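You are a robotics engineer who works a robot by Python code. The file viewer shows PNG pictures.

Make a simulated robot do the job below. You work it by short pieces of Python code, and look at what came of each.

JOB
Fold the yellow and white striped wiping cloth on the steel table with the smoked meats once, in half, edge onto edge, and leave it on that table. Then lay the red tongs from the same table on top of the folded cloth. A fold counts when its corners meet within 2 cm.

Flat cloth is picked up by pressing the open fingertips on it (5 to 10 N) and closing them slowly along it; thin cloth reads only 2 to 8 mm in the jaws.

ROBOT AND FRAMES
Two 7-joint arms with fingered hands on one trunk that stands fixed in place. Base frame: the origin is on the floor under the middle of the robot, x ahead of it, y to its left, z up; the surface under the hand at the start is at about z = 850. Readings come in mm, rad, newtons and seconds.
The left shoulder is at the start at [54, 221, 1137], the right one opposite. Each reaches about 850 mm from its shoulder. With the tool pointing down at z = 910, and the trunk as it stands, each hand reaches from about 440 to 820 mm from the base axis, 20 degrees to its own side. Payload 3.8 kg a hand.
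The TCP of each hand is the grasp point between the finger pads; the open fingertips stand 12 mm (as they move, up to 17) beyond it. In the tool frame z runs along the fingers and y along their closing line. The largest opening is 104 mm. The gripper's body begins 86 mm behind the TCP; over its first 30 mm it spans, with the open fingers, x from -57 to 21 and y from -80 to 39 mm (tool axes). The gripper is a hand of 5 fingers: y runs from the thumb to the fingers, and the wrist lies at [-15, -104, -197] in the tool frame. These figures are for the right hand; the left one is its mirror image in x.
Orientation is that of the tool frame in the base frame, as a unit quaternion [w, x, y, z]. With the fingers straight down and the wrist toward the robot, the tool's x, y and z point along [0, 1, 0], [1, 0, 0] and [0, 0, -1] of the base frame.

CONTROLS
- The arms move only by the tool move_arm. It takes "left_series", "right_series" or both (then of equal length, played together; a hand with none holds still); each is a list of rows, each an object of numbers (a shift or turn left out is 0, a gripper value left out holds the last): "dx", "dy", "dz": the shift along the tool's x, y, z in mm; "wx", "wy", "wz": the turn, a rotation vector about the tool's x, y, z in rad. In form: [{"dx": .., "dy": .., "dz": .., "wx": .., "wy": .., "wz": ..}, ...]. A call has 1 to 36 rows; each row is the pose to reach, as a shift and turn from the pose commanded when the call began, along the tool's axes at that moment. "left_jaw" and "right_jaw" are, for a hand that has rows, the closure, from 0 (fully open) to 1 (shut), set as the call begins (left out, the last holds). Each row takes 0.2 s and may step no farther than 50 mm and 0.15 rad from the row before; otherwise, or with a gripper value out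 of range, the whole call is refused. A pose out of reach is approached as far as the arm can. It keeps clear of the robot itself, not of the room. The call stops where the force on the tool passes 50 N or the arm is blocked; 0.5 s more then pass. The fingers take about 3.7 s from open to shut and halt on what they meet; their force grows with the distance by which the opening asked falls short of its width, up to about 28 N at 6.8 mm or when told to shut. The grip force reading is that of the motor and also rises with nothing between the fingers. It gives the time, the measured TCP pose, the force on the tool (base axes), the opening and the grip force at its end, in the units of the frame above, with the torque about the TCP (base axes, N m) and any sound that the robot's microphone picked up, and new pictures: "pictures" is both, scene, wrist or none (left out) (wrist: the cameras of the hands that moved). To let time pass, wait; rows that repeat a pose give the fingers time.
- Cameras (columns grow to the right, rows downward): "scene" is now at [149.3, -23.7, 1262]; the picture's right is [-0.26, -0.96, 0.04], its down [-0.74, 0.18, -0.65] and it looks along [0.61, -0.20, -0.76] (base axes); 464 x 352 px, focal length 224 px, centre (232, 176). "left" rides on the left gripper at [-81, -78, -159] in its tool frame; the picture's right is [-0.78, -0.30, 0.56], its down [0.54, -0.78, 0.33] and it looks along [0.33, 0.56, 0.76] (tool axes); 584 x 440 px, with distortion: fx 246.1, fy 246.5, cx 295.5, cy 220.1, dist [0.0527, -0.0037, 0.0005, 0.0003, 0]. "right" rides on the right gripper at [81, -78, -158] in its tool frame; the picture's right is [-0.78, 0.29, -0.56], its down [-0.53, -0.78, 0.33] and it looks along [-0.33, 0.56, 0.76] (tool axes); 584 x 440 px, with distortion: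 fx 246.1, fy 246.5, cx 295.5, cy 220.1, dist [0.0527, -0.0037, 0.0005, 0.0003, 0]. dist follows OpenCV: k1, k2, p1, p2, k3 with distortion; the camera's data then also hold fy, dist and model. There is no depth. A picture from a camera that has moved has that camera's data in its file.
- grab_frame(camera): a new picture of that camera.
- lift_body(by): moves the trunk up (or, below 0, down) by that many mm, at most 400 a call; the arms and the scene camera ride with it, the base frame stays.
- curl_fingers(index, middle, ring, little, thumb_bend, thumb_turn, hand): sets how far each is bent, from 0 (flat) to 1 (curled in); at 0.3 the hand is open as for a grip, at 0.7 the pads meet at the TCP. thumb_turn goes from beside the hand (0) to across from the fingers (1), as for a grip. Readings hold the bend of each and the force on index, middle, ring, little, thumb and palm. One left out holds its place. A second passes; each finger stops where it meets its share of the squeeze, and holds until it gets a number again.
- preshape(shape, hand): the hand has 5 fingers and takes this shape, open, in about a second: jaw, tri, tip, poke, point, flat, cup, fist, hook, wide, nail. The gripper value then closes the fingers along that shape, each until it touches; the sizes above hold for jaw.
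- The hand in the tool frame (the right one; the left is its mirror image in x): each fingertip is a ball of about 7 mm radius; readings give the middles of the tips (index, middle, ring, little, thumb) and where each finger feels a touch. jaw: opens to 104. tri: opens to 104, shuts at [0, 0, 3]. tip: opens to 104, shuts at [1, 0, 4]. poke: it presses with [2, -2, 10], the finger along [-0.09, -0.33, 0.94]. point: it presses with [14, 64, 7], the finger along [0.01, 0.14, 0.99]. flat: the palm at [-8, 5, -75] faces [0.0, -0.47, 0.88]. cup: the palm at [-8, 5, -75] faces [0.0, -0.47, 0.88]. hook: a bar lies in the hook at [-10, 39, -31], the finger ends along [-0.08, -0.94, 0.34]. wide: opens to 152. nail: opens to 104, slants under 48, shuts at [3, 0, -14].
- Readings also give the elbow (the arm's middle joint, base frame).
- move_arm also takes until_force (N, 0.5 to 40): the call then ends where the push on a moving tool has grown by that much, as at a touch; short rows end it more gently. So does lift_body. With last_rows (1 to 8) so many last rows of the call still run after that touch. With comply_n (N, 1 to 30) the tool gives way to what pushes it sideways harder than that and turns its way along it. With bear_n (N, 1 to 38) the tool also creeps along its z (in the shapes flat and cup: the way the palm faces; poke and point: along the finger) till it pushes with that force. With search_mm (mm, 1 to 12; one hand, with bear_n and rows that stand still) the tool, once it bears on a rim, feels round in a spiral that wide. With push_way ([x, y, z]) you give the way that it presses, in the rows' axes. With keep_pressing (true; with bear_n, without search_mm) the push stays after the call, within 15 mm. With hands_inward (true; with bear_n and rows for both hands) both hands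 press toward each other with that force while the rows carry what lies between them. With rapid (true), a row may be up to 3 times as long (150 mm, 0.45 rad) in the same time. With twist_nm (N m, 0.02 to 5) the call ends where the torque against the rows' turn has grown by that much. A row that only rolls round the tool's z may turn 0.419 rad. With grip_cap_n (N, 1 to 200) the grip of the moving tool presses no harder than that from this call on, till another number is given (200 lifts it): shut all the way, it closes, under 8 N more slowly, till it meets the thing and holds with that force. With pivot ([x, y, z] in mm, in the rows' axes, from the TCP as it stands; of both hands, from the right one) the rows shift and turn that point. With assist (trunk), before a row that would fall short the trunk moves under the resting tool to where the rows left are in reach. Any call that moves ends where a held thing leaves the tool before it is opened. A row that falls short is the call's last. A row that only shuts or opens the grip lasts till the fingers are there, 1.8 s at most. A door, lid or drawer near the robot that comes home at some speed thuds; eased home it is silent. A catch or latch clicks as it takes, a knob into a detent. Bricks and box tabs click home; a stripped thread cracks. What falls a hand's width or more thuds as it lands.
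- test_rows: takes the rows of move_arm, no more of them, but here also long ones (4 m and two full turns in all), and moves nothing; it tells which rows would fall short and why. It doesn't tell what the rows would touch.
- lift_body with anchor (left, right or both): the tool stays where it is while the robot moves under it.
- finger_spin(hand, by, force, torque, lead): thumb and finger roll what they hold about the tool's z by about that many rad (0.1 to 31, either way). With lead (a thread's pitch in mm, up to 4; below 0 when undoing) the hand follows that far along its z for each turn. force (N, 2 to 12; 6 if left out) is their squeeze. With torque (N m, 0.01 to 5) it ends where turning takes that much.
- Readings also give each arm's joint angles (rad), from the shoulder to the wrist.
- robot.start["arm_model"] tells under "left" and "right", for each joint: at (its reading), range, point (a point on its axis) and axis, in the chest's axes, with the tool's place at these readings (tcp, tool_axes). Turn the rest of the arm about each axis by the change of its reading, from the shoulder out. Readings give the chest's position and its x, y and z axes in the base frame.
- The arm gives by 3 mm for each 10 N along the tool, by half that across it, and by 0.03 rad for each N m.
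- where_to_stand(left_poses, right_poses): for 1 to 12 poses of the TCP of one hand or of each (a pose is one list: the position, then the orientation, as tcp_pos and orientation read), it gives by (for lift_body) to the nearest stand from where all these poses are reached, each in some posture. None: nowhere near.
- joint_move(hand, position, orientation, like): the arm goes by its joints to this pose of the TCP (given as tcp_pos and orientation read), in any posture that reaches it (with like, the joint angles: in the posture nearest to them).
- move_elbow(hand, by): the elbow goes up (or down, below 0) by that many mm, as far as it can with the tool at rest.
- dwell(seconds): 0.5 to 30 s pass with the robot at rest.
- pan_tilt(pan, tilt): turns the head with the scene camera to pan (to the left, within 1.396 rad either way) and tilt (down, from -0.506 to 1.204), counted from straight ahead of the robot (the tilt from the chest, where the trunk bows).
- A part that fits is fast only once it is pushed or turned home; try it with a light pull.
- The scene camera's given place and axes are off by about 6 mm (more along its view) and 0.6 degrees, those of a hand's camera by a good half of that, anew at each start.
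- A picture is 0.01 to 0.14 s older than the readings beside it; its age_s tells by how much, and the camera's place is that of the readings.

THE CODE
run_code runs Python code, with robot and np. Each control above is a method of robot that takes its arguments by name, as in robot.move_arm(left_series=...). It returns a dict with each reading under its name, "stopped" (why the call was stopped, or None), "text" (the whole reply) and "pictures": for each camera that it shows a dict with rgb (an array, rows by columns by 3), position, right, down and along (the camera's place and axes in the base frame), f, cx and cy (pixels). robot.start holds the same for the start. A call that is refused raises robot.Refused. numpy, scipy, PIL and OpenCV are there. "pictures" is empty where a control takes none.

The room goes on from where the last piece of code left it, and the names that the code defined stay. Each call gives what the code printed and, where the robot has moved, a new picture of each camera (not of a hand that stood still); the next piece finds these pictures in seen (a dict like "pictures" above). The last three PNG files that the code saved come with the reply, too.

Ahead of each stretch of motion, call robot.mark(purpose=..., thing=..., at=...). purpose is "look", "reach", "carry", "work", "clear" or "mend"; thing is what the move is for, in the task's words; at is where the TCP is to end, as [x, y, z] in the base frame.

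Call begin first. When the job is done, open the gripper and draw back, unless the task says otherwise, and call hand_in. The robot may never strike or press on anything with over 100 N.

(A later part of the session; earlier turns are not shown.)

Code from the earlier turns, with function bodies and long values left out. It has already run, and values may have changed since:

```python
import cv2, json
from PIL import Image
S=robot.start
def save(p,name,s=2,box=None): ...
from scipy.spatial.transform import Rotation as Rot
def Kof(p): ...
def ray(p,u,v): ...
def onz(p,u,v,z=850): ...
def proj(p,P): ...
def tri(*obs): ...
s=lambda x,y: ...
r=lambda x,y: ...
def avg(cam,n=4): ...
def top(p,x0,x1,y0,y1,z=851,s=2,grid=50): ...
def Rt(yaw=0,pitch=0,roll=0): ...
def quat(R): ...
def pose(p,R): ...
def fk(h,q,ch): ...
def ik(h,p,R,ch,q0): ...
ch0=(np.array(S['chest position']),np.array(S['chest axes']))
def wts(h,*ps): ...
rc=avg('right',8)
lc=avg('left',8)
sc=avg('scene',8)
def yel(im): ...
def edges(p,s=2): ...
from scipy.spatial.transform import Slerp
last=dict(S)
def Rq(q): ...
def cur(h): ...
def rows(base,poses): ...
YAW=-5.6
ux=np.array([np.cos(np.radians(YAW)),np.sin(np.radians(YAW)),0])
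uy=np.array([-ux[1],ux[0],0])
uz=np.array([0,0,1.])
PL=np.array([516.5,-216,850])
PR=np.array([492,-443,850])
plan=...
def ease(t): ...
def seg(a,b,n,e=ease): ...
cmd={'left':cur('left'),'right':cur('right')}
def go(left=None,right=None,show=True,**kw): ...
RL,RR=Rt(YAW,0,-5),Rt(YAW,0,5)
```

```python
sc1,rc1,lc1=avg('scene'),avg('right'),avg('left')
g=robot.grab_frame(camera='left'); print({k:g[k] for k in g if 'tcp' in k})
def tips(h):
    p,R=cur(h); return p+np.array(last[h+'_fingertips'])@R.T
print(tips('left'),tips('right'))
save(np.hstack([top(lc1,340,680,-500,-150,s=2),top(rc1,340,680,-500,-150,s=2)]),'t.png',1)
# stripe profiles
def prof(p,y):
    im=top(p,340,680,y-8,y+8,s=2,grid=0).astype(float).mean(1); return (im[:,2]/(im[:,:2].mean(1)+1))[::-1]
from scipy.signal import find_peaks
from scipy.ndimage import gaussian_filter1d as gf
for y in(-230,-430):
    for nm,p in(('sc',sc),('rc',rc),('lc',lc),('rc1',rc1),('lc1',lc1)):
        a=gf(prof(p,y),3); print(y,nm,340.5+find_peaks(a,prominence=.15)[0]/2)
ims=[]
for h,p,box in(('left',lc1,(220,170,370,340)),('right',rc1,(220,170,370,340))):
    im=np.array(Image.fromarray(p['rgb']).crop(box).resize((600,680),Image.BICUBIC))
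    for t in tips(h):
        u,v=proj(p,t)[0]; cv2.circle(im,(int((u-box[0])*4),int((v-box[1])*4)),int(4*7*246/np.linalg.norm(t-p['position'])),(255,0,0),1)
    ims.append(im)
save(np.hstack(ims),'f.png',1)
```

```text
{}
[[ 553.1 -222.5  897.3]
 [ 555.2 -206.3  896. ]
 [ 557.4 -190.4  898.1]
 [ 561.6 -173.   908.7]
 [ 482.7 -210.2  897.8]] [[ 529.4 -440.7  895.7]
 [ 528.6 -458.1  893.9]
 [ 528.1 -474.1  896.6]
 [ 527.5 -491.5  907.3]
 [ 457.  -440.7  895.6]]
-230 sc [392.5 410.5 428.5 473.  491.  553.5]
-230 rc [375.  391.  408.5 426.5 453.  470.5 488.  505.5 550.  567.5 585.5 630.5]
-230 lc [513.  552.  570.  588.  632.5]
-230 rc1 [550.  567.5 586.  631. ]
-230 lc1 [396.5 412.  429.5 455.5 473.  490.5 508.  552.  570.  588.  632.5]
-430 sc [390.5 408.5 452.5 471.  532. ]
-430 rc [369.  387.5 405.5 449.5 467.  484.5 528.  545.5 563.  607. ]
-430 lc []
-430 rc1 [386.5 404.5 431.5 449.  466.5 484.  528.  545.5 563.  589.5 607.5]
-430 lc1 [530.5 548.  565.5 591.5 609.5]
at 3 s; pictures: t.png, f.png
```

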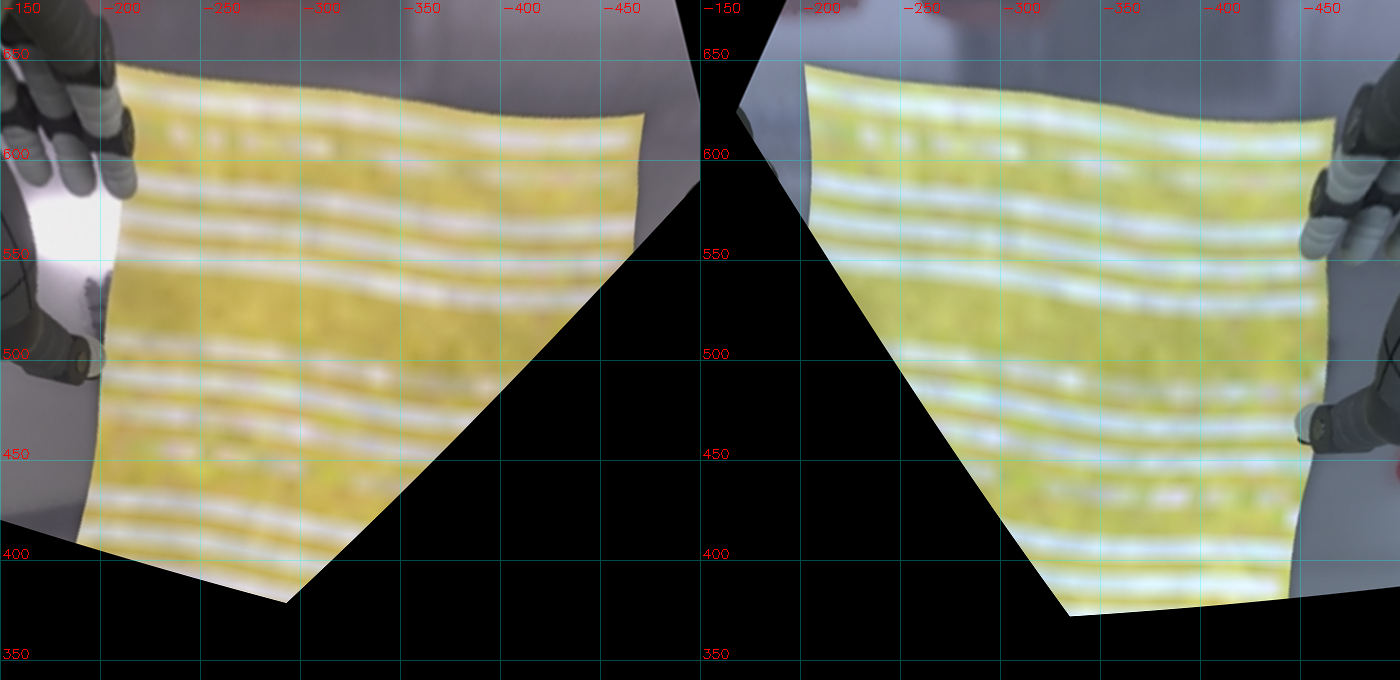

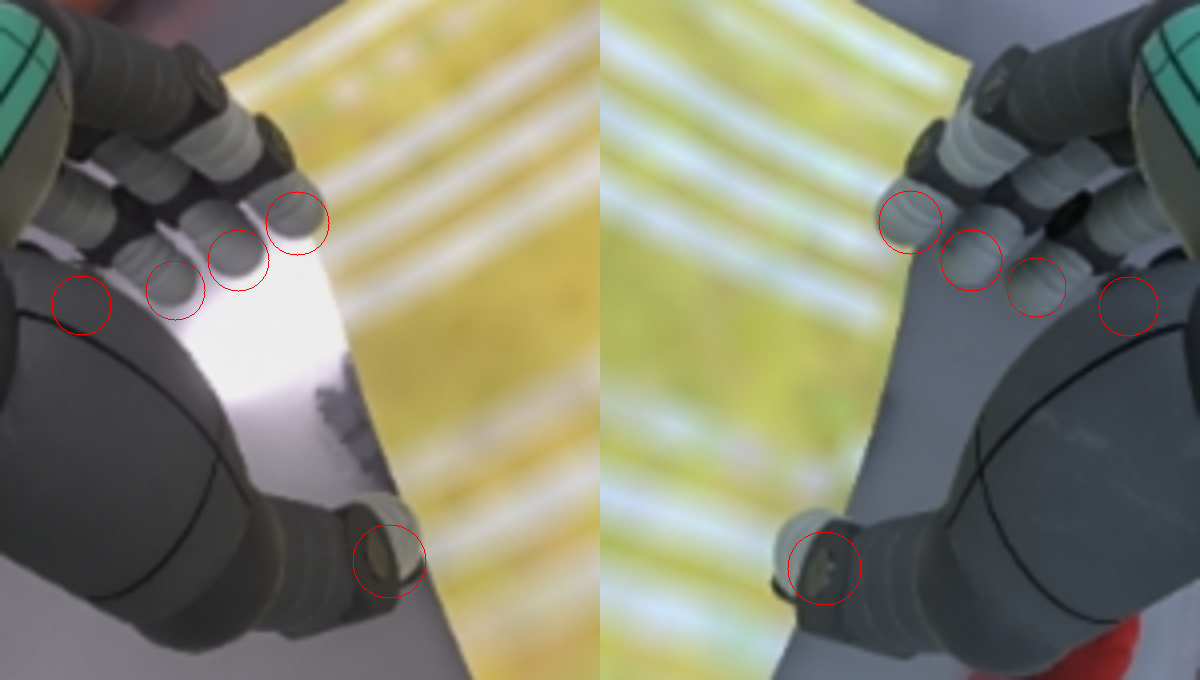

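```python
cmd={'left':cur('left'),'right':cur('right')}
PL=np.array([513.5,-224,850]); PR=np.array([490.7,-435,850])
RL,RR=Rt(YAW,-.8,-4),Rt(YAW,-.8,4)
def brief(o):
    print('t',o['t'],'stopped',o['stopped'])
    for h in('left','right'):
        print(h,*[f"{k}={o.get(h+'_'+k)}" for k in('tcp_pos','ft_force','wrist_torque','gripper_width','grasp_force','finger forces')])
    for l in o['text'].split('\n'):
        if not l.startswith(('left_','right_','t:','trunk','chest','head','left joints','right joints')) or 'touch' in l: print(l)
o=go(seg(cmd['left'],(PL+19*uz,RL),4),seg(cmd['right'],(PR+19*uz,RR),4),show=False); brief(o)
if not o['stopped']:
    o=go([cmd['left']]*8,[cmd['right']]*8,bear_n=7,show=False); brief(o)
print(tips('left'),tips('right'))
```

```text
t 4.0 stopped None
left tcp_pos=[513.5, -225.4, 870.0] ft_force=[0.0, 0.2, -0.2] wrist_torque=[0.05, -0.02, 0.02] gripper_width=56.8 grasp_force=0.0 finger forces=[0.1, 0.1, 0.1, 0.0, 0.0, 0.0]
right tcp_pos=[490.5, -434.3, 871.5] ft_force=[-0.6, 0.0, -0.4] wrist_torque=[-0.01, 0.02, 0.02] gripper_width=56.4 grasp_force=0.2 finger forces=[0.0, 0.1, 0.0, 0.1, 0.0, 0.0]
t 5.9 stopped None
left tcp_pos=[512.2, -226.6, 863.9] ft_force=[0.4, 0.7, 6.8] wrist_torque=[0.06, 0.15, 0.0] gripper_width=57.9 grasp_force=0.0 finger forces=[0.0, 0.0, 0.0, 0.1, 0.0, 0.0]
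right tcp_pos=[489.9, -433.9, 863.2] ft_force=[-0.1, -0.3, 8.3] wrist_torque=[0.02, 0.21, 0.02] gripper_width=58.1 grasp_force=0.1 finger forces=[0.0, 0.1, 0.0, 0.0, 0.0, 0.1]
[[ 546.3 -236.2  860.8]
 [ 548.7 -220.   859.7]
 [ 551.  -204.1  861.9]
 [ 555.3 -186.9  872.8]
 [ 476.1 -223.   860.6]] [[ 525.1 -430.9  860.4]
 [ 524.4 -448.3  859. ]
 [ 523.9 -464.2  862. ]
 [ 523.1 -481.3  873.2]
 [ 452.8 -430.9  859.3]]
at 6 s; pictures: scene, right, left
```

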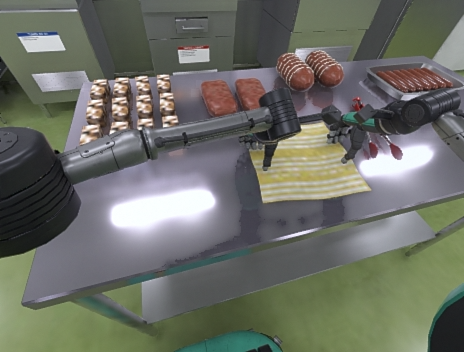

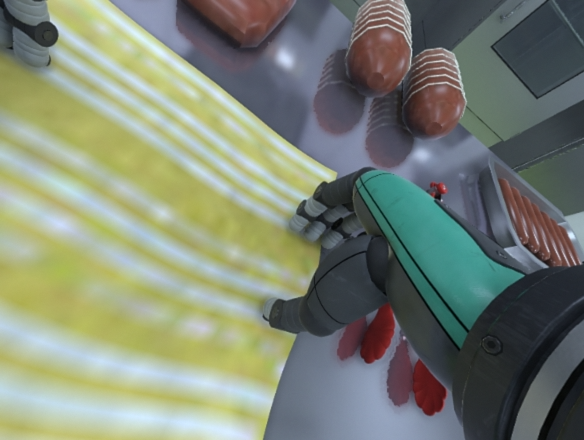

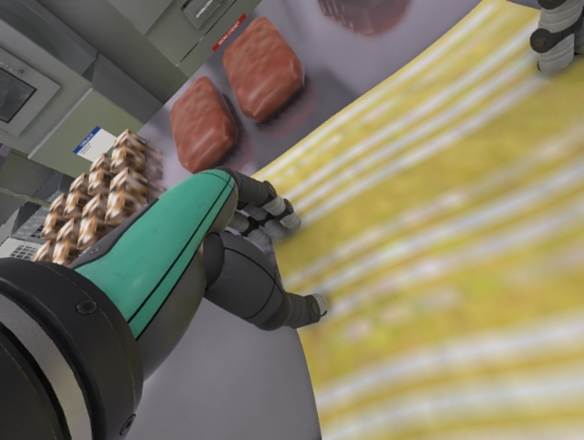

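```python
robot.mark(purpose='work',thing='yellow and white striped wiping cloth',at=[490,-434,863])
def tilt(h,deg,n):
    p,R=cmd[h]; return [(p,Rot.from_rotvec(uy*np.radians(deg)).as_matrix()@R)]*n
o=go(tilt('left',.9,16),tilt('right',1.0,16),bear_n=7,left_jaw=1,right_jaw=1,grip_cap_n=7.8,show=False); brief(o)
print(tips('left'),tips('right'))
```

```text
t 9.5 stopped None
left tcp_pos=[513.0, -226.6, 863.1] ft_force=[0.8, -0.8, 6.6] wrist_torque=[0.05, 0.02, -0.04] gripper_width=0.2 grasp_force=7.6 finger forces=[0.1, 0.1, 0.1, 0.0, 0.0, 0.1]
right tcp_pos=[490.1, -432.8, 863.0] ft_force=[-1.5, 1.6, 6.1] wrist_torque=[0.04, 0.1, 0.01] gripper_width=0.3 grasp_force=8.1 finger forces=[0.0, 0.1, 0.0, 0.1, 0.0, 0.1]
[[ 515.9 -235.1  859.4]
 [ 515.  -216.6  859.7]
 [ 516.3 -200.2  859.7]
 [ 519.9 -184.   871.6]
 [ 502.1 -225.4  859.3]] [[ 493.  -425.7  859.7]
 [ 490.9 -443.8  859.2]
 [ 488.  -459.4  861. ]
 [ 487.8 -476.9  872.3]
 [ 480.2 -431.9  859.1]]
at 9 s; pictures: scene, right, left
```

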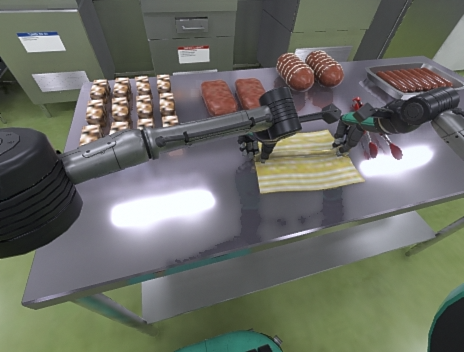

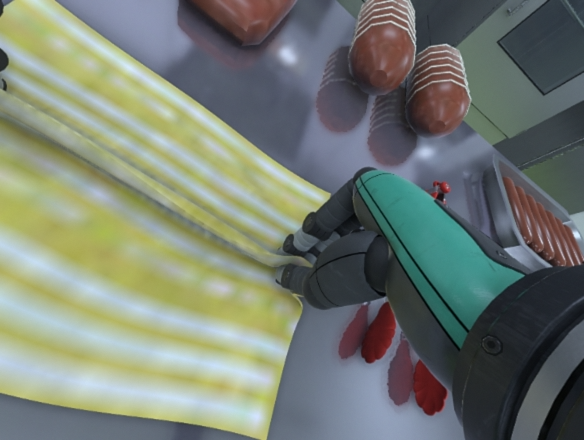

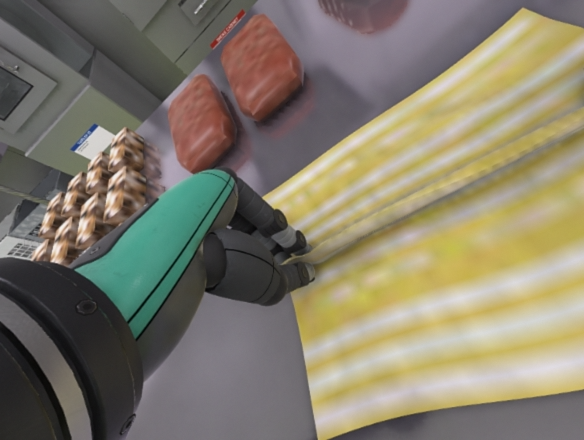

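```python
sc2,rc2,lc2=avg('scene'),avg('right'),avg('left')
save(np.hstack([top(p,340,680,-500,-150,s=1.6,z=851) for p in(lc2,rc2,sc2)]),'t.png',1)
save(np.hstack([lc2['rgb'][190:330,230:400],rc2['rgb'][190:330,190:360]]),'f.png',4)
```

```text
at 9 s; pictures: t.png, f.png
```

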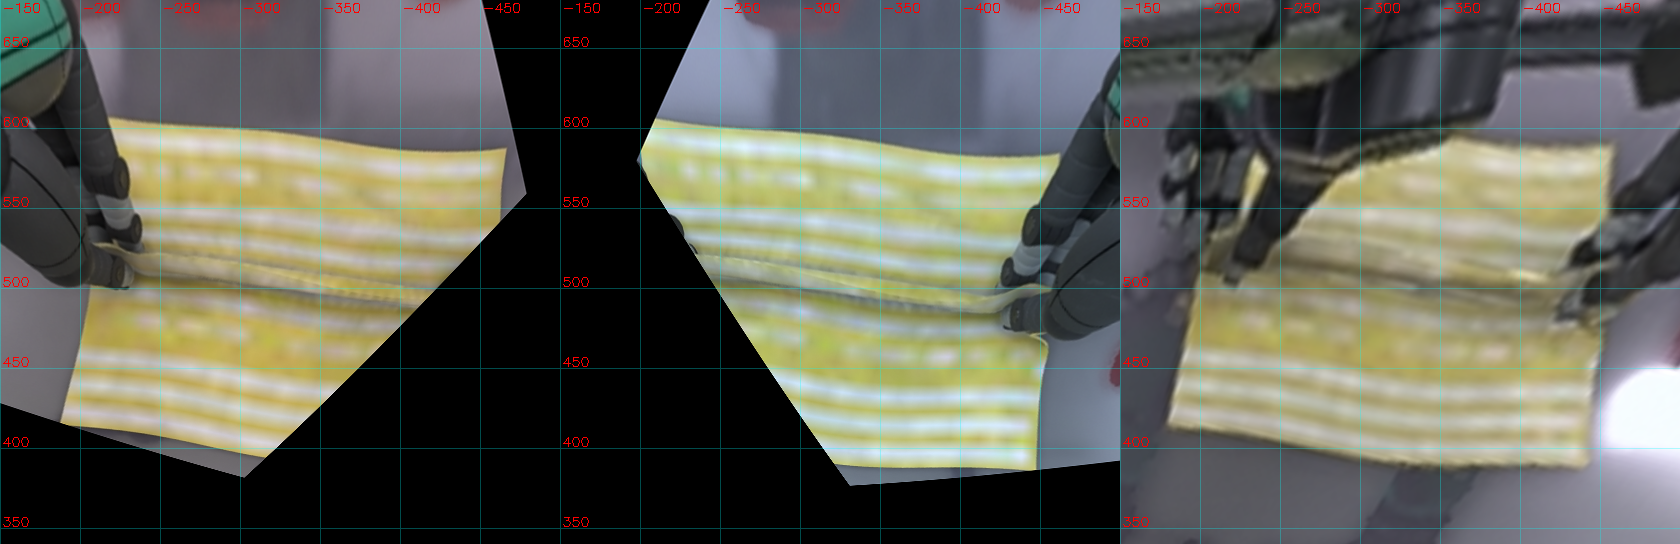

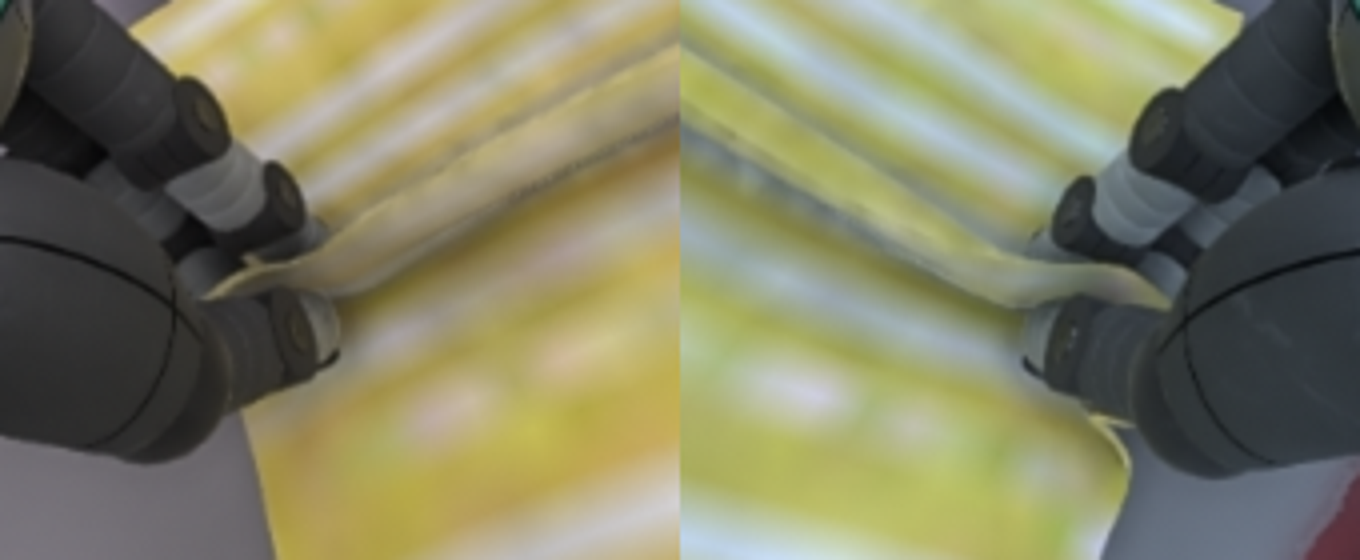

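```python
BL,BR=cur('left')[0],cur('right')[0]
def both(path):
    return ([(BL+a*ux+b*uz,Rt(YAW,c,-4)) for a,b,c in path],[(BR+a*ux+b*uz,Rt(YAW,c,4)) for a,b,c in path])
n=13; path=[]
for i in range(1,n+1):
    t=ease(i/n); th=t*np.radians(75)
    path.append((80*(1-np.cos(th))/(1-np.cos(np.radians(75))),118*np.sin(th)/np.sin(np.radians(75)),-14*t*t))
path+= [path[-1]]
L,Rr=both(path)
print(robot.test_rows(left_series=rows(cmd['left'],L),right_series=rows(cmd['right'],Rr))['text'][:200])
robot.mark(purpose='work',thing='yellow and white striped wiping cloth',at=[float(x) for x in Rr[-1][0]])
o=go(L,Rr,show=False); brief(o)
```

```text
every row is in reach
left fingertips at the last pose, as now bent (base frame): [[596.0, -242.0, 974.0], [596.0, -224.0, 973.0], [596.0, -208.0, 974.0], [597.0, -191.0, 986.0], [583.0, -234.0, 970.0
t 12.3 stopped None
left tcp_pos=[594.5, -234.1, 976.7] ft_force=[-0.9, 0.1, -0.2] wrist_torque=[0.0, 0.0, -0.03] gripper_width=0.2 grasp_force=8.0 finger forces=[0.1, 0.0, 0.1, 0.0, 0.0, 0.1]
right tcp_pos=[569.9, -442.0, 977.0] ft_force=[-0.6, 0.0, -0.8] wrist_torque=[-0.03, 0.01, 0.0] gripper_width=0.3 grasp_force=7.5 finger forces=[0.0, 0.1, 0.1, 0.0, 0.0, 0.0]
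at 12 s; pictures: scene, right, left
```

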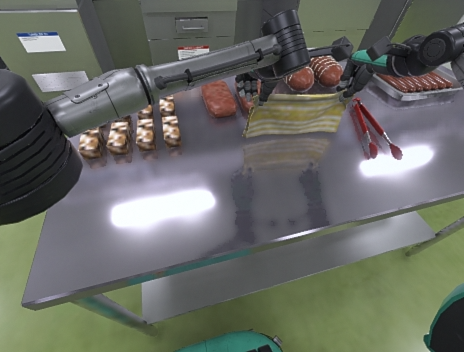

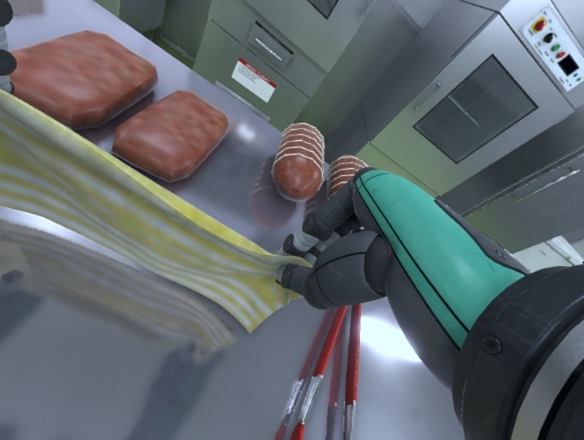

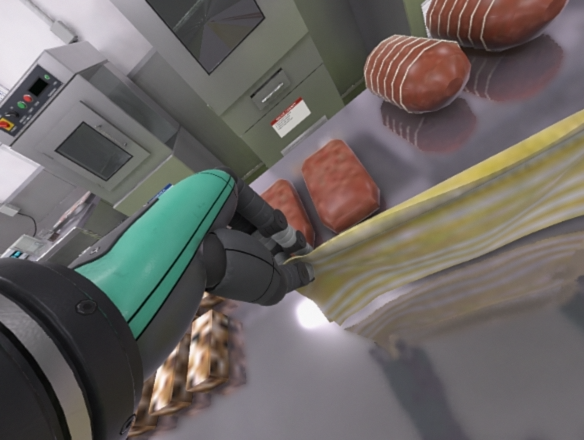

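```python
sc3,rc3,lc3=avg('scene'),avg('right'),avg('left')
save(sc3,'s.png',7,(225,70,375,190))
save(rc3,'r.png',4,(60,180,340,400))
save(lc3,'l.png',4,(270,150,584,380))
print(tri((sc3,336,132),(rc3,250,333)),tri((sc3,246,138),(lc3,331,322)))
```

```text
(array([ 553.2, -458.7,  869.5]), [3.2, 3.2]) (array([ 598.7, -202.4,  859.3]), [0.9, 0.9])
at 13 s; pictures: s.png, r.png, l.png
```

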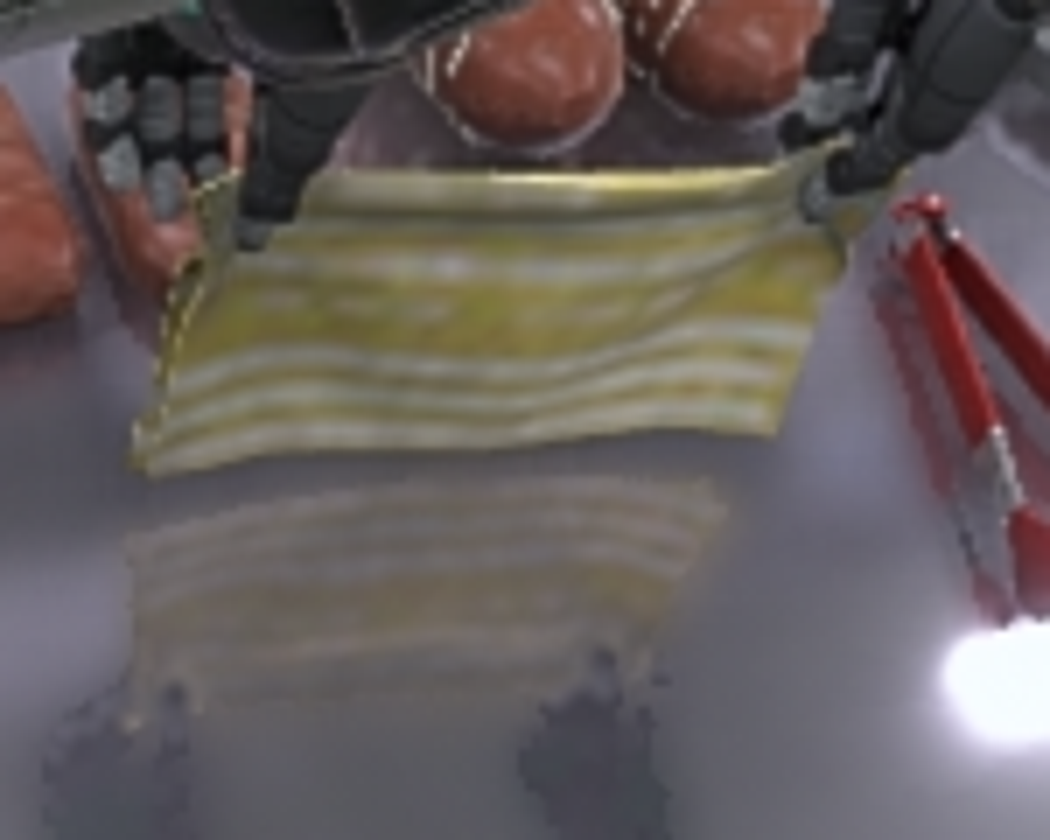

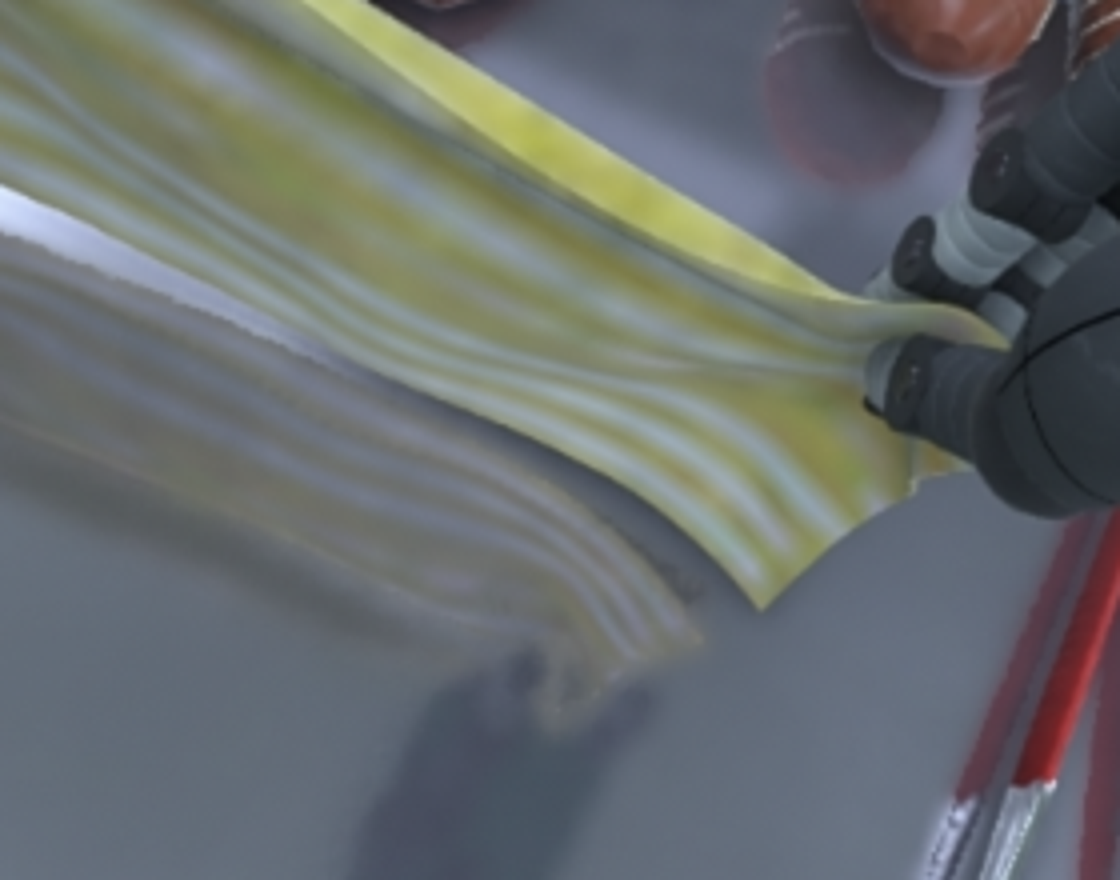

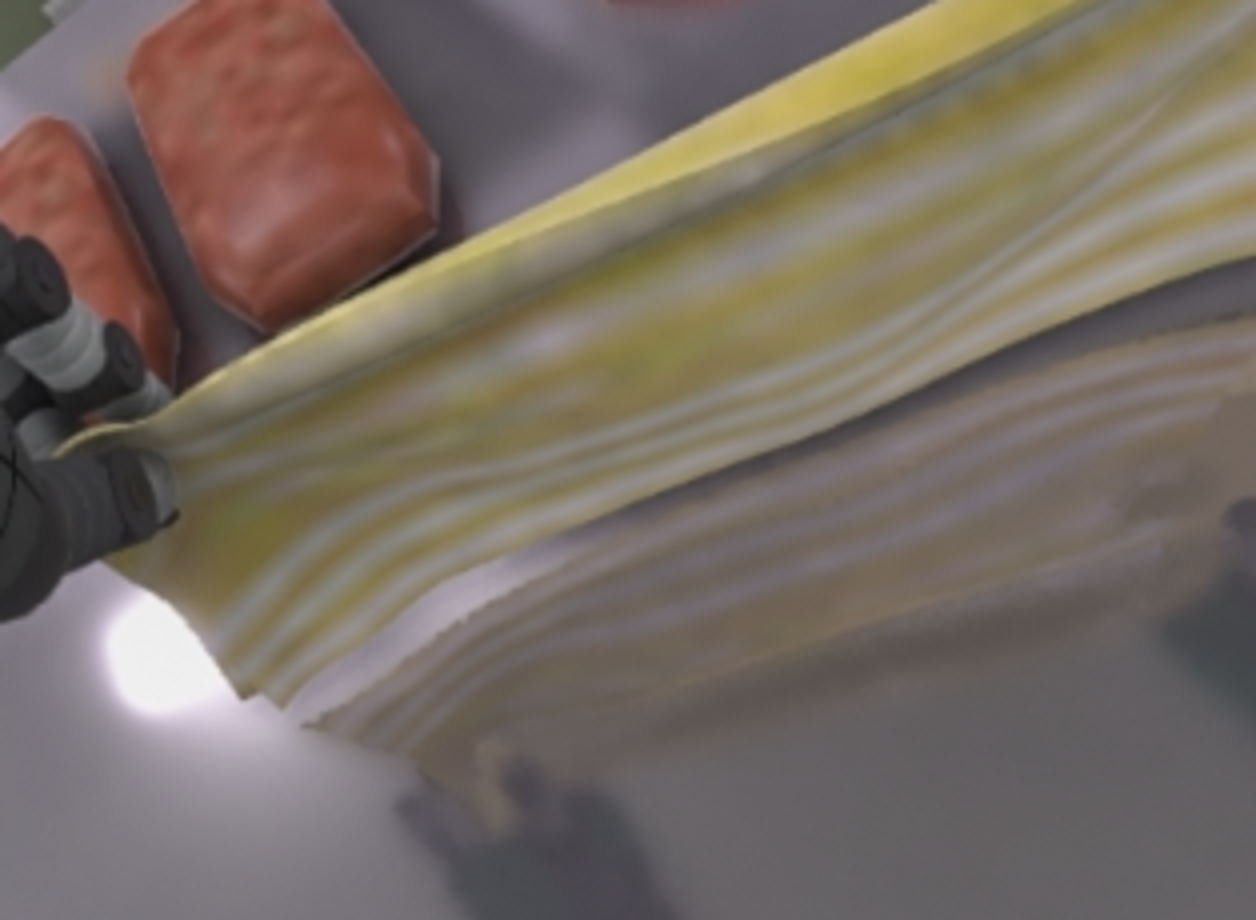

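```python
from scipy.interpolate import PchipInterpolator
cmd={'left':cur('left'),'right':cur('right')}
a0=(cmd['right'][0]-BR)@ux; b0=(cmd['right'][0]-BR)[2]; print(a0,b0)
fb=PchipInterpolator([0,8,55,148],[b0,b0-7,b0-32,10])
n=22; L=[];Rr=[]
for i in range(1,n+1):
    t=.5*ease(i/n)+.5*i/n; d=148*t; c=-14-21*t; sp=1.5*min(1,4*t)
    L.append((BL+(a0-d)*ux+float(fb(d))*uz+sp*uy,Rt(YAW,c,-4))); Rr.append((BR+(a0-d)*ux+float(fb(d))*uz-sp*uy,Rt(YAW,c,4)))
tx=robot.test_rows(left_series=rows(cmd['left'],L),right_series=rows(cmd['right'],Rr))['text'];print(tx)
if tx.startswith('every'):
    robot.mark(purpose='work',thing='yellow and white striped wiping cloth',at=[float(x) for x in Rr[-1][0]])
    o=go(L,Rr,show=False); brief(o); print(o['left_elbow'],o['right_elbow'],o['left_joint angles'],o['right_joint angles'])
```

```text
80.31690919633425 114.0
every row is in reach
left fingertips at the last pose, as now bent (base frame): [[448.0, -227.0, 872.0], [449.0, -209.0, 870.0], [448.0, -192.0, 871.0], [445.0, -175.0, 882.0], [438.0, -219.0, 864.0]]
right fingertips at the last pose, as now bent (base frame): [[427.0, -420.0, 869.0], [426.0, -438.0, 869.0], [421.0, -454.0, 869.0], [415.0, -470.0, 879.0], [416.0, -426.0, 863.0]]
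t 17.9 stopped None
left tcp_pos=[443.9, -220.7, 872.8] ft_force=[0.6, -0.5, 0.3] wrist_torque=[0.01, 0.0, -0.01] gripper_width=0.2 grasp_force=7.8 finger forces=[0.1, 0.0, 0.0, 0.0, 0.1, 0.0]
right tcp_pos=[422.2, -425.9, 871.9] ft_force=[-0.2, 0.4, -0.9] wrist_torque=[0.01, 0.02, -0.02] gripper_width=0.3 grasp_force=7.3 finger forces=[0.1, 0.0, 0.1, 0.1, 0.1, 0.0]
[291.7, 153.5, 976.0] [-99.0, -371.5, 934.6] [1.136, -0.126, -1.644, 1.634, -0.269, -1.621, 1.604] [-0.585, 0.468, 0.67, 2.264, 0.965, -0.49, -0.147]
at 18 s; pictures: scene, right, left
```

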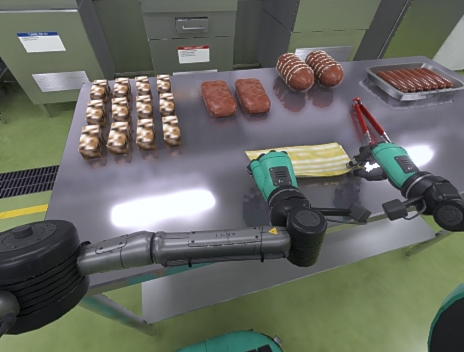

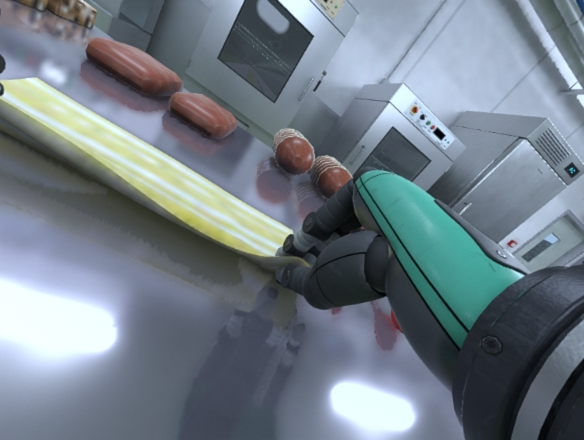

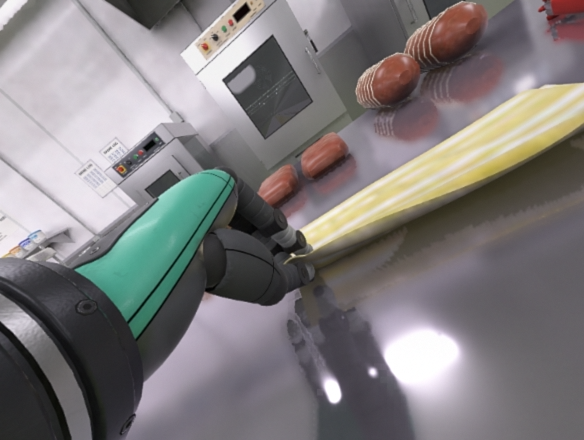

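```python
sc4,rc4,lc4=avg('scene',6),avg('right'),avg('left')
save(sc4,'s.png',8,(235,125,385,200))
save(top(sc4,340,680,-500,-150,s=2.5,z=853),'t.png',1)
save(np.vstack([rc4['rgb'][50:170,0:200],lc4['rgb'][70:190,384:584]]),'f.png',4.5)
```

```text
at 18 s; pictures: s.png, t.png, f.png
```

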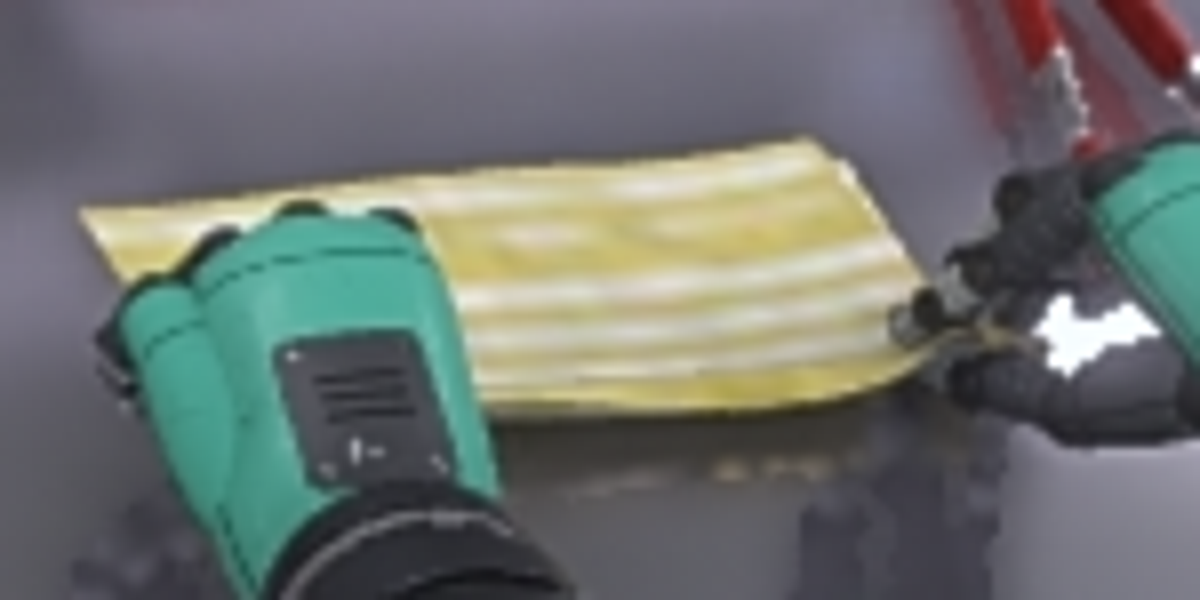

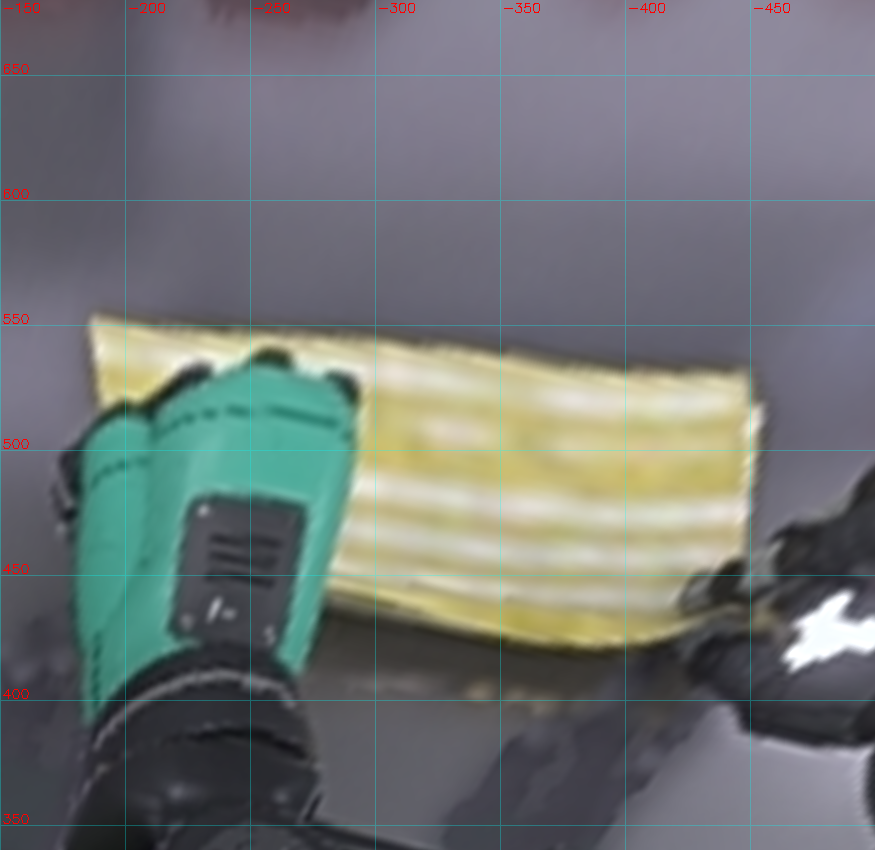

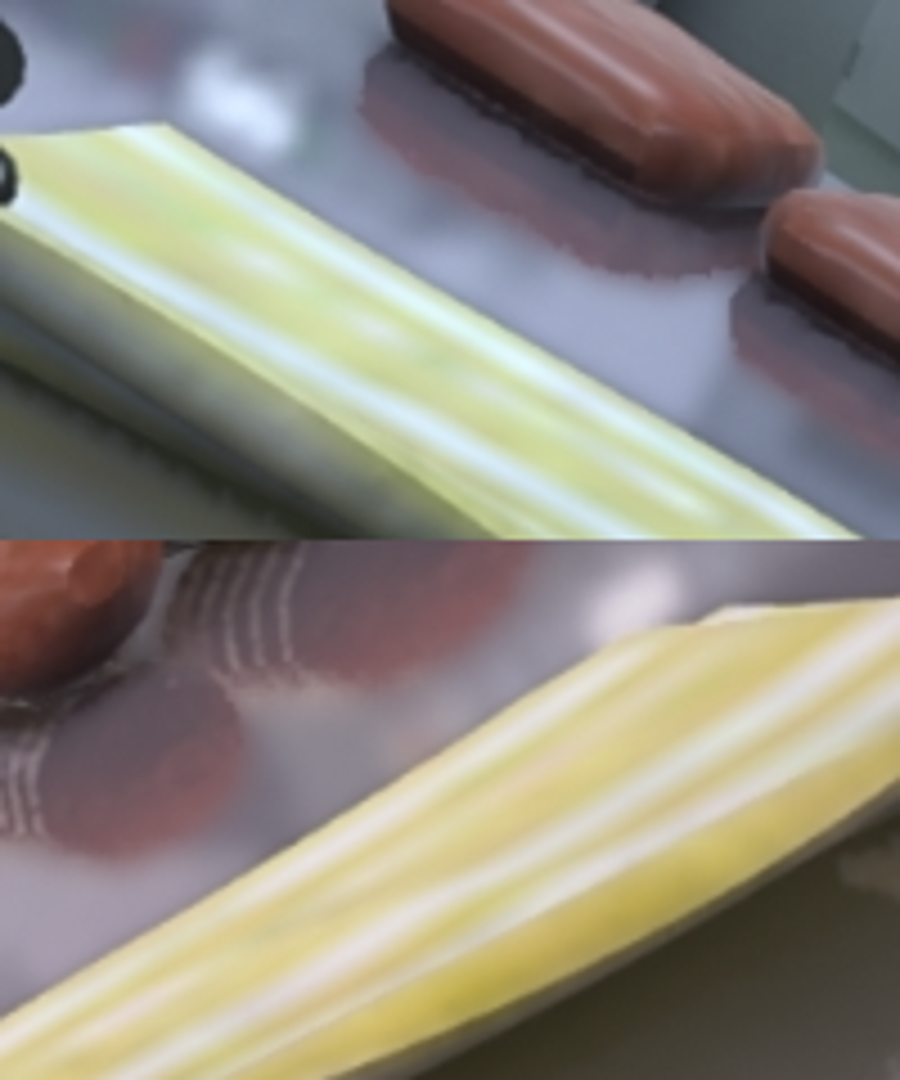

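```python
cmd={'left':cur('left'),'right':cur('right')}
def rel(h,sg):
    p,R=cmd[h]; out=[]
    for k in(2,4.5,7,9): out.append((p+k*R[:,1],R))
    q=out[-1][0]
    for a,b,c,s in[(-3,2,-35,0),(-10,7,-35,0),(-19,15,-35,0),(-28,24,-34,0),(-35,37,-31,1),(-38,54,-26,4),(-35,72,-20,9),(-28,88,-14,15),(-22,98,-10,20),(-20,101,-8,22)]:
        out.append((q+a*ux+b*uz-sg*s*uy,Rt(YAW,c,4*sg)))
    return out
L,Rr=rel('left',-1),rel('right',1)
tx=robot.test_rows(left_series=rows(cmd['left'],L),right_series=rows(cmd['right'],Rr))['text'];print(tx[:300])
if tx.startswith('every'):
    robot.mark(purpose='clear',thing='yellow and white striped wiping cloth',at=[float(x) for x in Rr[-1][0]])
    o=go(L,Rr,left_jaw=.74,right_jaw=.74,show=False); brief(o); print(o['left_elbow'],o['right_elbow'],o['left_joint angles'],o['right_joint angles'])
```

```text
every row is in reach
left fingertips at the last pose, as now bent (base frame): [[436.0, -203.0, 976.0], [436.0, -185.0, 975.0], [437.0, -169.0, 976.0], [438.0, -152.0, 988.0], [424.0, -195.0, 975.0]]
right fingertips at the last pose, as now bent (base frame): [[412.0, -440.0, 974.0], [410.0, -45
t 21.0 stopped None
left tcp_pos=[434.7, -194.6, 977.0] ft_force=[0.7, -0.6, -0.1] wrist_torque=[0.02, -0.01, 0.0] gripper_width=27.1 grasp_force=0.1 finger forces=[0.0, 0.1, 0.0, 0.1, 0.1, 0.1]
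right tcp_pos=[408.8, -447.6, 975.3] ft_force=[0.0, -0.5, -0.5] wrist_torque=[-0.03, 0.01, 0.01] gripper_width=25.9 grasp_force=0.0 finger forces=[0.0, 0.0, 0.0, 0.0, 0.0, 0.1]
[326.7, 160.0, 1051.6] [-24.6, -479.8, 1021.3] [1.391, -0.122, -1.279, 1.71, 0.45, -1.805, 1.398] [-0.552, 0.991, 1.04, 2.225, 1.229, -1.237, 0.257]
at 21 s; pictures: scene, right, left
```

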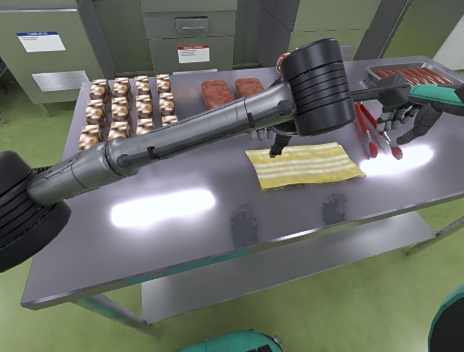

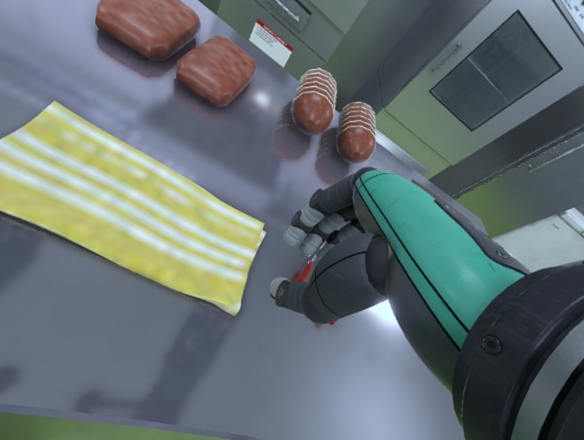

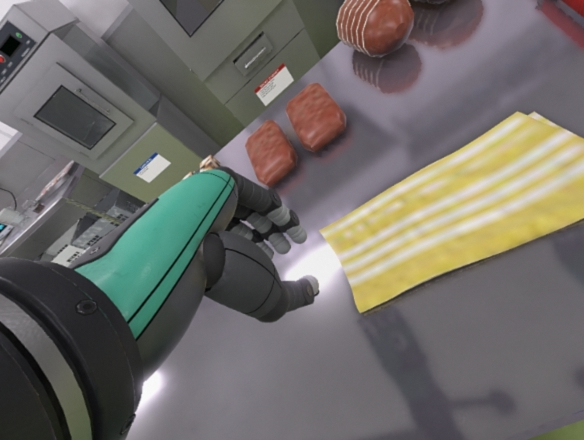

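```python
sc5,rc5,lc5=avg('scene',6),avg('right',6),avg('left',6)
save(np.vstack([top(p,370,580,-490,-150,s=2.4,z=853) for p in(lc5,rc5,sc5)]),'t.png',1)
save(np.vstack([np.hstack([rc5['rgb'][80:180,0:110],rc5['rgb'][215:315,190:300]]),np.hstack([lc5['rgb'][218:318,295:405],lc5['rgb'][85:185,474:584]])]),'f.png',6)
save(sc5,'s.png',8,(235,125,385,200))
```

```text
at 21 s; pictures: t.png, f.png, s.png
```

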